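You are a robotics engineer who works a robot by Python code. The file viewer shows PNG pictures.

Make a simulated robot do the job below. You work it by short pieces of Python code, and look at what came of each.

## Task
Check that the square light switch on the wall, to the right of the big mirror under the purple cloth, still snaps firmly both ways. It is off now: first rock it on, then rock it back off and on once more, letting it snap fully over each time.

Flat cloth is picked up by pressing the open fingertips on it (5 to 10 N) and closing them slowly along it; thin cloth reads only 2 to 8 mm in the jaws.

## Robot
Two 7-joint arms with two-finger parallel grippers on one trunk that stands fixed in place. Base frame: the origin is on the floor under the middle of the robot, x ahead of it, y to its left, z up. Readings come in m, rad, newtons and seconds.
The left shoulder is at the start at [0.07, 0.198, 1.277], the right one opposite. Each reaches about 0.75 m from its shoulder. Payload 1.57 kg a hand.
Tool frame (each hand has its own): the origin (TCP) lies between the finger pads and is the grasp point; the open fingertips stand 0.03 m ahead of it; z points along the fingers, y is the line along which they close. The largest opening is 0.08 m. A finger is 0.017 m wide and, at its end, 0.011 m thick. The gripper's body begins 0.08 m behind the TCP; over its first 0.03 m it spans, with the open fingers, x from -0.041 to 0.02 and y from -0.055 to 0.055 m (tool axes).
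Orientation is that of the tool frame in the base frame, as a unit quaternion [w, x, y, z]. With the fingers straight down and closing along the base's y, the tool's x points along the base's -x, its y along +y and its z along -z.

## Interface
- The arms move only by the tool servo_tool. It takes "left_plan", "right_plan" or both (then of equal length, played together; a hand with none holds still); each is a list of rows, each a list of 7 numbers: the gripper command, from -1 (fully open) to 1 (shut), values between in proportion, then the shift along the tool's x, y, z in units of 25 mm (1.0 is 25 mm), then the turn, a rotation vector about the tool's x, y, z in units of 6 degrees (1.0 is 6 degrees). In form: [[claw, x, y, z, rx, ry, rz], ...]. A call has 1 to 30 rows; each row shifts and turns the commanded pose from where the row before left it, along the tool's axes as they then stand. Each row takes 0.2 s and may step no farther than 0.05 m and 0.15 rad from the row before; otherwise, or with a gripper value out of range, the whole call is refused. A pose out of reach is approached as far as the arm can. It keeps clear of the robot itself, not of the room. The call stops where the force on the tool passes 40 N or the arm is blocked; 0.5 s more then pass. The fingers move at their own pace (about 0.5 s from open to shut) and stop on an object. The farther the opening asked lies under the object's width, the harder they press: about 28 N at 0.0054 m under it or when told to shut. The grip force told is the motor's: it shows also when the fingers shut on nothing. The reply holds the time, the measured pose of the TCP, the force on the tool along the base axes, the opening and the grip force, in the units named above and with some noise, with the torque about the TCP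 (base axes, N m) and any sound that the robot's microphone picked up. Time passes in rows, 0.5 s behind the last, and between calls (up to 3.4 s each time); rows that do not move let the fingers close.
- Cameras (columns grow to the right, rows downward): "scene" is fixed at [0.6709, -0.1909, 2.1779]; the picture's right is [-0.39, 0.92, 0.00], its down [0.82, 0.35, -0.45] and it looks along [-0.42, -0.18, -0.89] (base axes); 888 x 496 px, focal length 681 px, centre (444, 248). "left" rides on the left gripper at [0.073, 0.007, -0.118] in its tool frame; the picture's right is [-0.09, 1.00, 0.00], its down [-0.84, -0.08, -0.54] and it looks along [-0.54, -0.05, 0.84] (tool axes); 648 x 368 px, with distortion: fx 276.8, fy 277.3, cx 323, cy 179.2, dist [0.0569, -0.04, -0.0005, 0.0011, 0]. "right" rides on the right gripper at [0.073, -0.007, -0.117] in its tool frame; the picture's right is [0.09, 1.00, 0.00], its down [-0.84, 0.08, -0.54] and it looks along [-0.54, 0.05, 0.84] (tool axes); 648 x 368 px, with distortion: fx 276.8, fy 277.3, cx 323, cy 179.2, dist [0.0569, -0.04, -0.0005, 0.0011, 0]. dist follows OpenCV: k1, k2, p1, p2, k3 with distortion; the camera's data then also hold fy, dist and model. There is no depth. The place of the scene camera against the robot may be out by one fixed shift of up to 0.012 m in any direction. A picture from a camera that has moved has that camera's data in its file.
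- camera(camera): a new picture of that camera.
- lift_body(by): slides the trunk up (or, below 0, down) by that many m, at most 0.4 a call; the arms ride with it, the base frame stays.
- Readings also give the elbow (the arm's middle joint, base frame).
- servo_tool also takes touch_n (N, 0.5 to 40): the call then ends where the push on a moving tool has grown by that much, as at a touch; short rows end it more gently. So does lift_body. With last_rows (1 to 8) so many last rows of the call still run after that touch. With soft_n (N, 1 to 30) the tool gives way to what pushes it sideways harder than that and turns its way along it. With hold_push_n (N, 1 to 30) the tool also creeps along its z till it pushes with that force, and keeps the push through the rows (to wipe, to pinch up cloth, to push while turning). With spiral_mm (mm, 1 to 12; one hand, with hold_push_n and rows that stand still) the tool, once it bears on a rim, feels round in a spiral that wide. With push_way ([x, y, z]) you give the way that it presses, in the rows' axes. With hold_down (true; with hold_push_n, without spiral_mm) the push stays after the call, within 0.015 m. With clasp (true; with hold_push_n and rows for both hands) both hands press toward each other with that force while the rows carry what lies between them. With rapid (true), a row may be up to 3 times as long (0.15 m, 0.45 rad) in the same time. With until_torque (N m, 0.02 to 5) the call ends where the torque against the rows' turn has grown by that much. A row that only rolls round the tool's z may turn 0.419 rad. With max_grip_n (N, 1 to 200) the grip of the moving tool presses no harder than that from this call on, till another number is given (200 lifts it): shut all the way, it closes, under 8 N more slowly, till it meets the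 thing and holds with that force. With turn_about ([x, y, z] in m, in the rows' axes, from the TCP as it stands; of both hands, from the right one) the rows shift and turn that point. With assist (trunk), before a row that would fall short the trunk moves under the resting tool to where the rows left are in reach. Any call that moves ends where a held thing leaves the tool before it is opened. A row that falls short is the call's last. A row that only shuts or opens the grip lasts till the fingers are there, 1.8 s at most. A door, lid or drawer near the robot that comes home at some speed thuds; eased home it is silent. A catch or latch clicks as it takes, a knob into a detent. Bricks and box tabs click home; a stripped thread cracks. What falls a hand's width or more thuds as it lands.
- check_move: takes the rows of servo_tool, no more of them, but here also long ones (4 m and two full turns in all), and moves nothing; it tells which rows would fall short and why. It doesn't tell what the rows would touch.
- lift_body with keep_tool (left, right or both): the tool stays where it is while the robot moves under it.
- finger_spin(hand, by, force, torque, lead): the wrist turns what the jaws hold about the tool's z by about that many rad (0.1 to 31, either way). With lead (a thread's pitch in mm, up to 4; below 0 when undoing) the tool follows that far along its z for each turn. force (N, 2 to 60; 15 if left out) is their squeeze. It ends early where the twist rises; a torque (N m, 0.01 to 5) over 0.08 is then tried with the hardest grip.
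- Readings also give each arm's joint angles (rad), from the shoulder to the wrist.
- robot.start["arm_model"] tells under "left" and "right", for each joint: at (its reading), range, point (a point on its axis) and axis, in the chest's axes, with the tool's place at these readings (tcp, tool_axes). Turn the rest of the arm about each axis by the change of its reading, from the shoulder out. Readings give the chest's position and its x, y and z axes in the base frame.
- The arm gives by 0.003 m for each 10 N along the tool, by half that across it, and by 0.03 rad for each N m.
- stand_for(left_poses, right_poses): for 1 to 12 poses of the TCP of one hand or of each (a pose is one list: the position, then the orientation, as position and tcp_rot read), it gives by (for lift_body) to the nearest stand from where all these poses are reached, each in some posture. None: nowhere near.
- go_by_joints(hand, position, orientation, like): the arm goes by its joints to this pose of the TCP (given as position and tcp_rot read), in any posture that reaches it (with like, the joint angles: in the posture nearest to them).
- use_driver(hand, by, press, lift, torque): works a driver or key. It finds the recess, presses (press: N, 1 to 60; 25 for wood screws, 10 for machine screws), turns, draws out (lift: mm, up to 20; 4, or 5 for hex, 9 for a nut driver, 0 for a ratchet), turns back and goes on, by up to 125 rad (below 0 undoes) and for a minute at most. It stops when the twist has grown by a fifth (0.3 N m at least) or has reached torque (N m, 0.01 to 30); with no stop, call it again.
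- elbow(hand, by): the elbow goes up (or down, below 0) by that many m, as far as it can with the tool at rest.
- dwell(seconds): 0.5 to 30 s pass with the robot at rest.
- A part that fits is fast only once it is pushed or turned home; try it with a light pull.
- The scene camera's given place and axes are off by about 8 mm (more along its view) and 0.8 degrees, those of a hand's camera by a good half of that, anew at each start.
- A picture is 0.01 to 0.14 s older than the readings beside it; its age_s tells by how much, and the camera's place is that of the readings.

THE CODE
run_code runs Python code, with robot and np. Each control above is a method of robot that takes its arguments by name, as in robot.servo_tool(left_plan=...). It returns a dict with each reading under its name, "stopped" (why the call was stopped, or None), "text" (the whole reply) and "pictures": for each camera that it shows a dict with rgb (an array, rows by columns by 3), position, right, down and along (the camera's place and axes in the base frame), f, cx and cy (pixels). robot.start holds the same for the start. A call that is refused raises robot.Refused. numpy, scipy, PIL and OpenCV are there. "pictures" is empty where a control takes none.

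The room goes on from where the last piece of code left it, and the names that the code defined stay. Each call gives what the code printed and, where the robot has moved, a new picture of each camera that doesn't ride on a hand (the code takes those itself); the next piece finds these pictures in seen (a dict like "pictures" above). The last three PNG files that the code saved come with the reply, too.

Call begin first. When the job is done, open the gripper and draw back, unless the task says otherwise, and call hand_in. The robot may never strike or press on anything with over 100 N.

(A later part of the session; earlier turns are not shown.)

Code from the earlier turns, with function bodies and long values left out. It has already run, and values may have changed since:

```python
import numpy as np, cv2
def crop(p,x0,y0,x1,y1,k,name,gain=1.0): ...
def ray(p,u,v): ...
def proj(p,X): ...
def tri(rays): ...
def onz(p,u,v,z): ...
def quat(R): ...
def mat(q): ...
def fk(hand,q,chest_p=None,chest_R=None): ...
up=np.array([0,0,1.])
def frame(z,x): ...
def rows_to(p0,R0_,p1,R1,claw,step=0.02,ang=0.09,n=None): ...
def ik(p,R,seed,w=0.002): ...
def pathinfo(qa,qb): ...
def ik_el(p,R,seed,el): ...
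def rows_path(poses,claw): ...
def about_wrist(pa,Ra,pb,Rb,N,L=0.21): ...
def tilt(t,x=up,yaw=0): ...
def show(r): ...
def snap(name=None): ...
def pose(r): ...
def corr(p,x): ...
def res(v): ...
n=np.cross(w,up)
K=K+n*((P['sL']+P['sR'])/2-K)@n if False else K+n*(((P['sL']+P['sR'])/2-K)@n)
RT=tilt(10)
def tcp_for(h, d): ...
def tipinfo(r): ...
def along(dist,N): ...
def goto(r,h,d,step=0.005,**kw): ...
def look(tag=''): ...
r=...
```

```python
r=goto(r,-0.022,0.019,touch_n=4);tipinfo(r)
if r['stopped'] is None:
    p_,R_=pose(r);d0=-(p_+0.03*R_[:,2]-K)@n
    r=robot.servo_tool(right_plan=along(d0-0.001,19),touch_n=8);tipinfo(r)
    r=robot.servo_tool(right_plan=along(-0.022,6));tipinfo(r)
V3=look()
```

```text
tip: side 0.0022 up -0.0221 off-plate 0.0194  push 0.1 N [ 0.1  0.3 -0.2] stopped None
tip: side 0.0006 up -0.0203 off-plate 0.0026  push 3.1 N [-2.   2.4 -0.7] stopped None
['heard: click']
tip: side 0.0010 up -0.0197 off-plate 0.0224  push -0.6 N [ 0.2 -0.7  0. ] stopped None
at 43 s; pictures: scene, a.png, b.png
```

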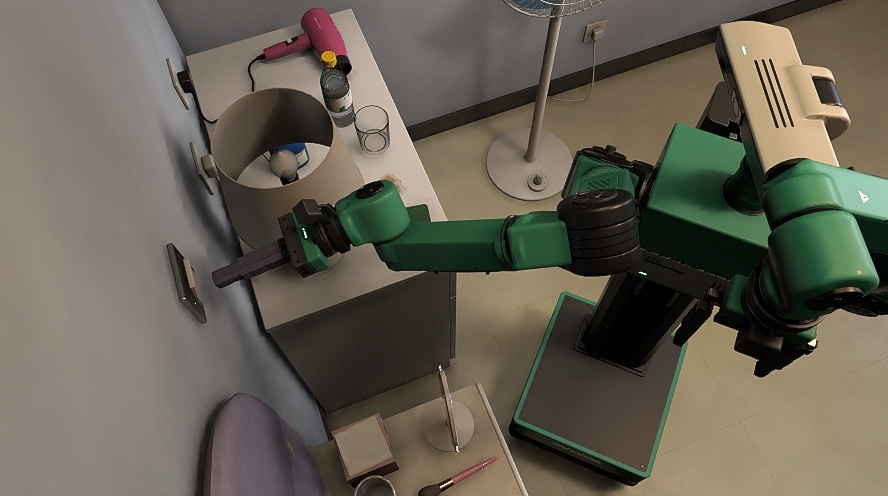

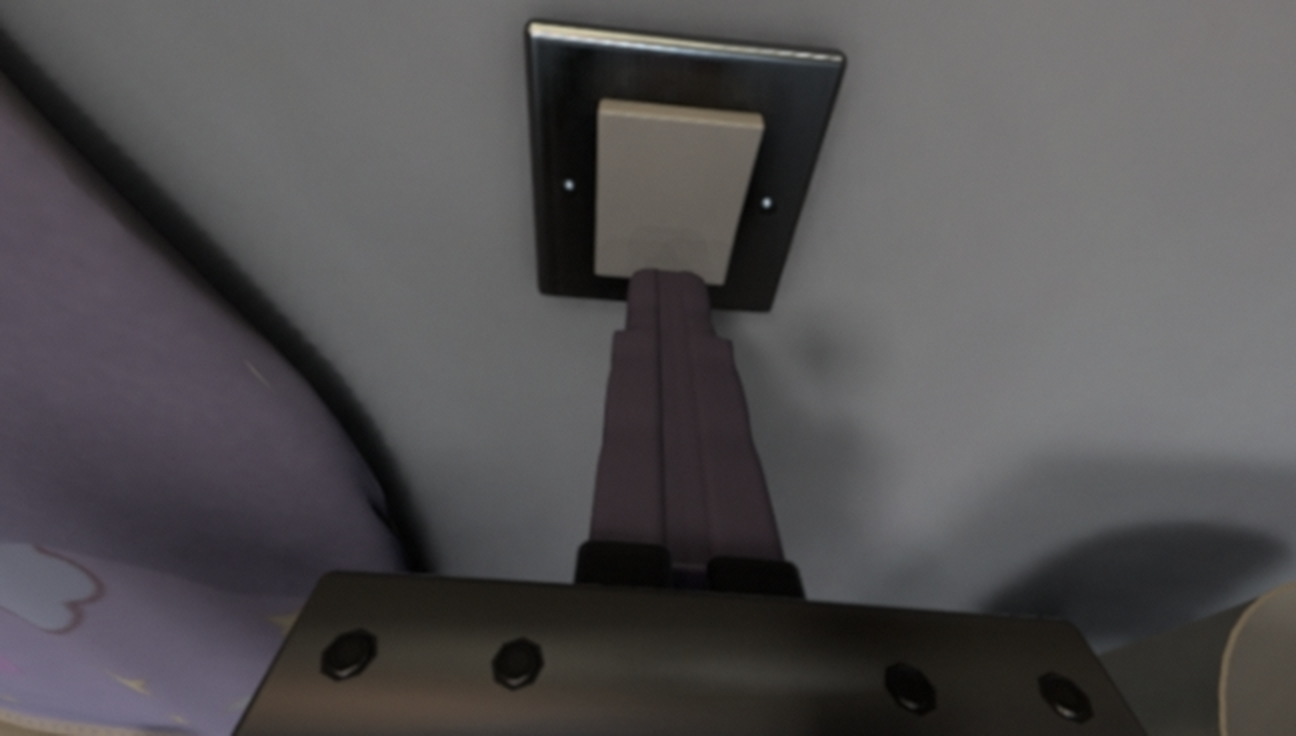

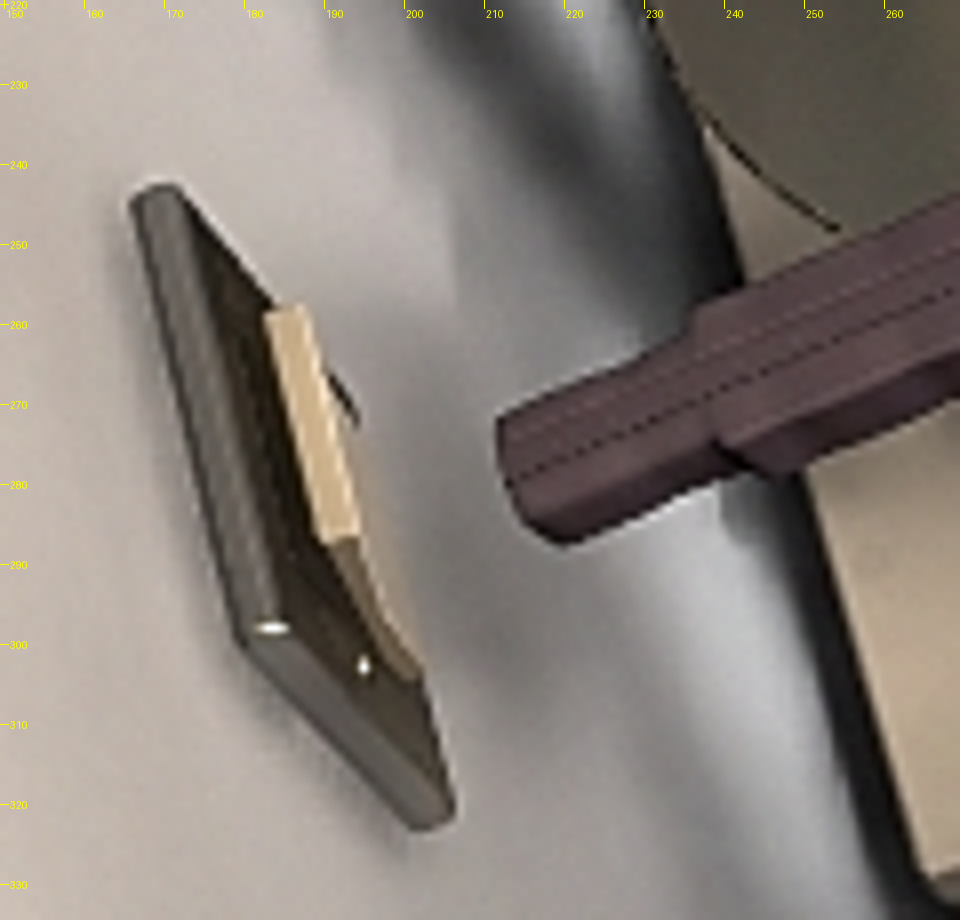

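```python
r=goto(r,0.0,0.06,step=0.01);tipinfo(r)
pa,Ra=pose(r)
done=False
for t,d in [(45,0.17),(40,0.15),(30,0.12),(20,0.10)]:
    R=tilt(t);pb=K-n*d*np.cos(np.radians(t))-n*0.01+up*0.07
    rows=rows_path(about_wrist(pa,Ra,pb,R,14),-1)
    tx=robot.check_move(right_plan=rows)['text'];print(t,d,tx)
    if 'every row' in tx:
        r=robot.servo_tool(right_plan=rows);tipinfo(r);show(r);break
r=robot.dwell(seconds=2);tipinfo(r)
V4=look()
```

```text
tip: side 0.0003 up -0.0016 off-plate 0.0594  push -0.6 N [ 0.1 -0.7 -0.3] stopped None
45 0.17 every row is in reach
tip: side 0.0003 up 0.0485 off-plate 0.1093  push 0.5 N [-0.3  0.4 -0.4] stopped None
{'stopped': None, 'clock': 47.3, 'right_position': [0.3784, -0.5469, 1.4163], 'right_tcp_rot': [0.151, 0.85, -0.359, 0.354], 'right_ft_force': [-0.3, 0.4, -0.4], 'right_ft_torque': [-0.02, 0.0, -0.01], 'right_width': 0.0799, 'right_grip_force': 0.1, 'right_joint angles': [2.733, -0.243, 1.688, 1.733, 0.962, 0.984, -0.789], 'right_elbow': [0.1708, -0.1653, 1.5038], "right joints allow a turn about the tool's z of": [3.84, -2.269]}
["right joints allow a turn about the tool's z of: [3.84, -2.269]"]
tip: side 0.0003 up 0.0482 off-plate 0.1092  push 0.4 N [-0.4  0.2  0.4] stopped None
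at 49 s; pictures: scene, a.png, b.png
```

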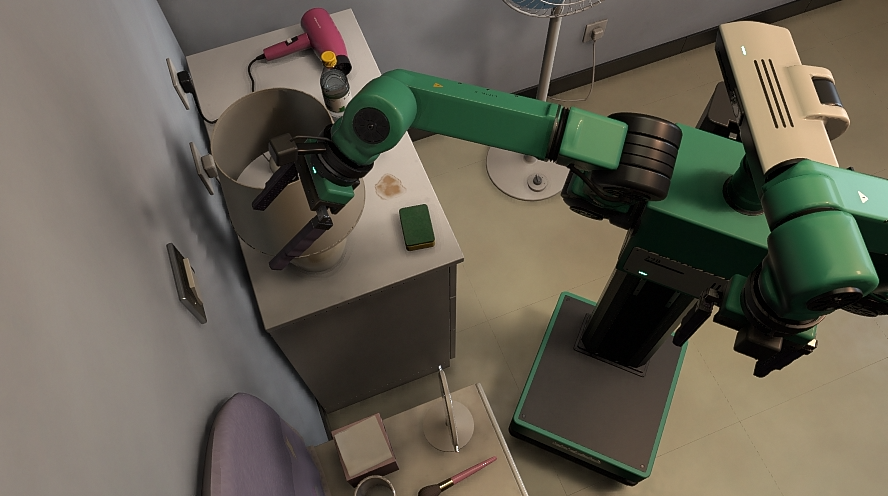

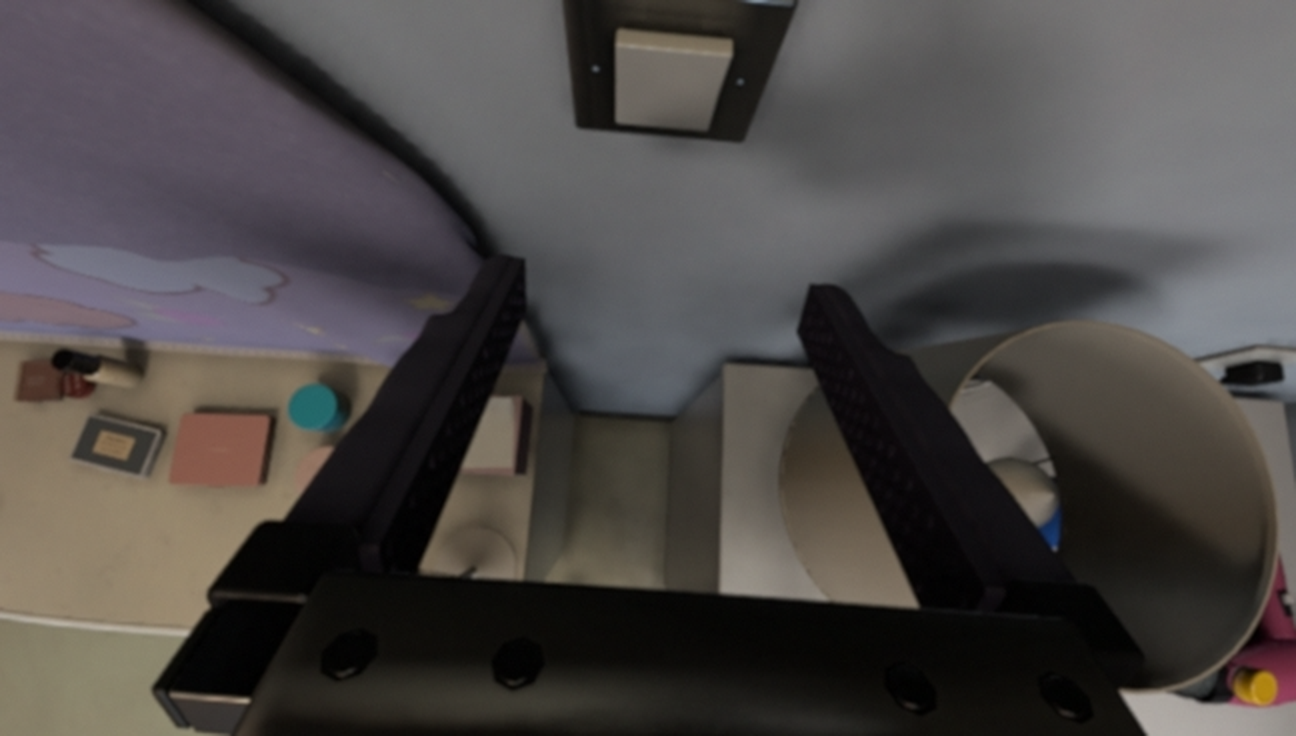

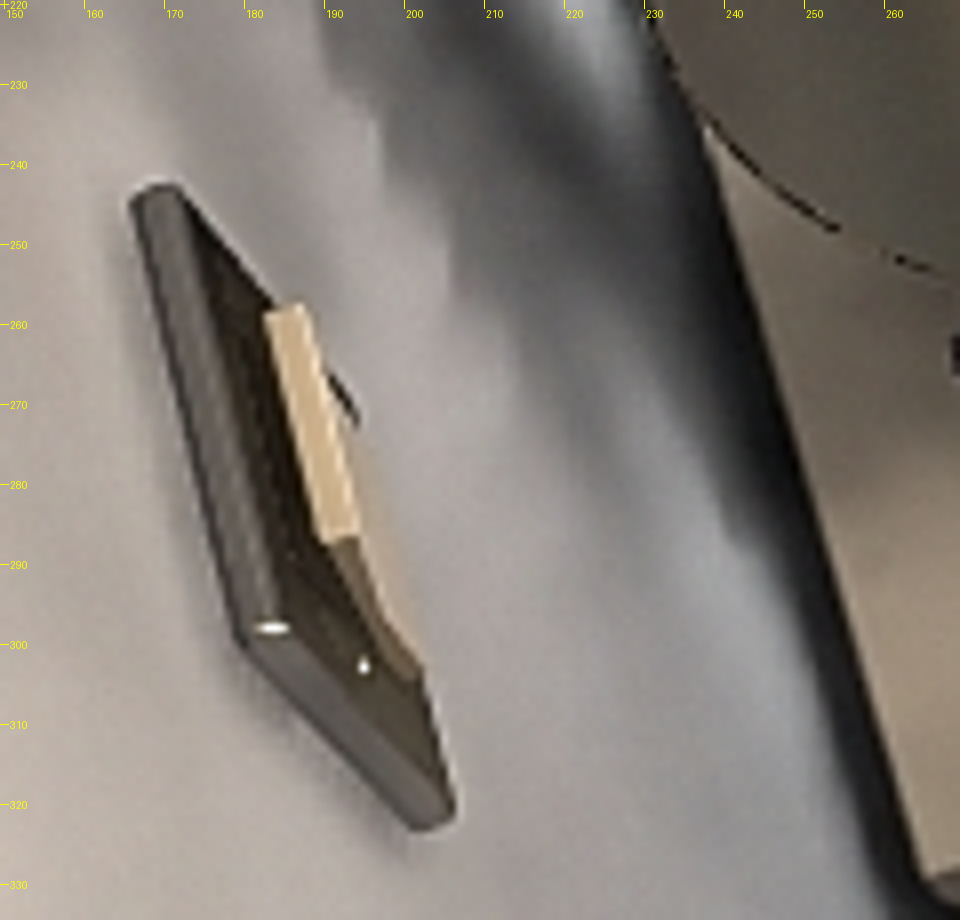

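Request:
hand_in()

```text
Handed in.
```

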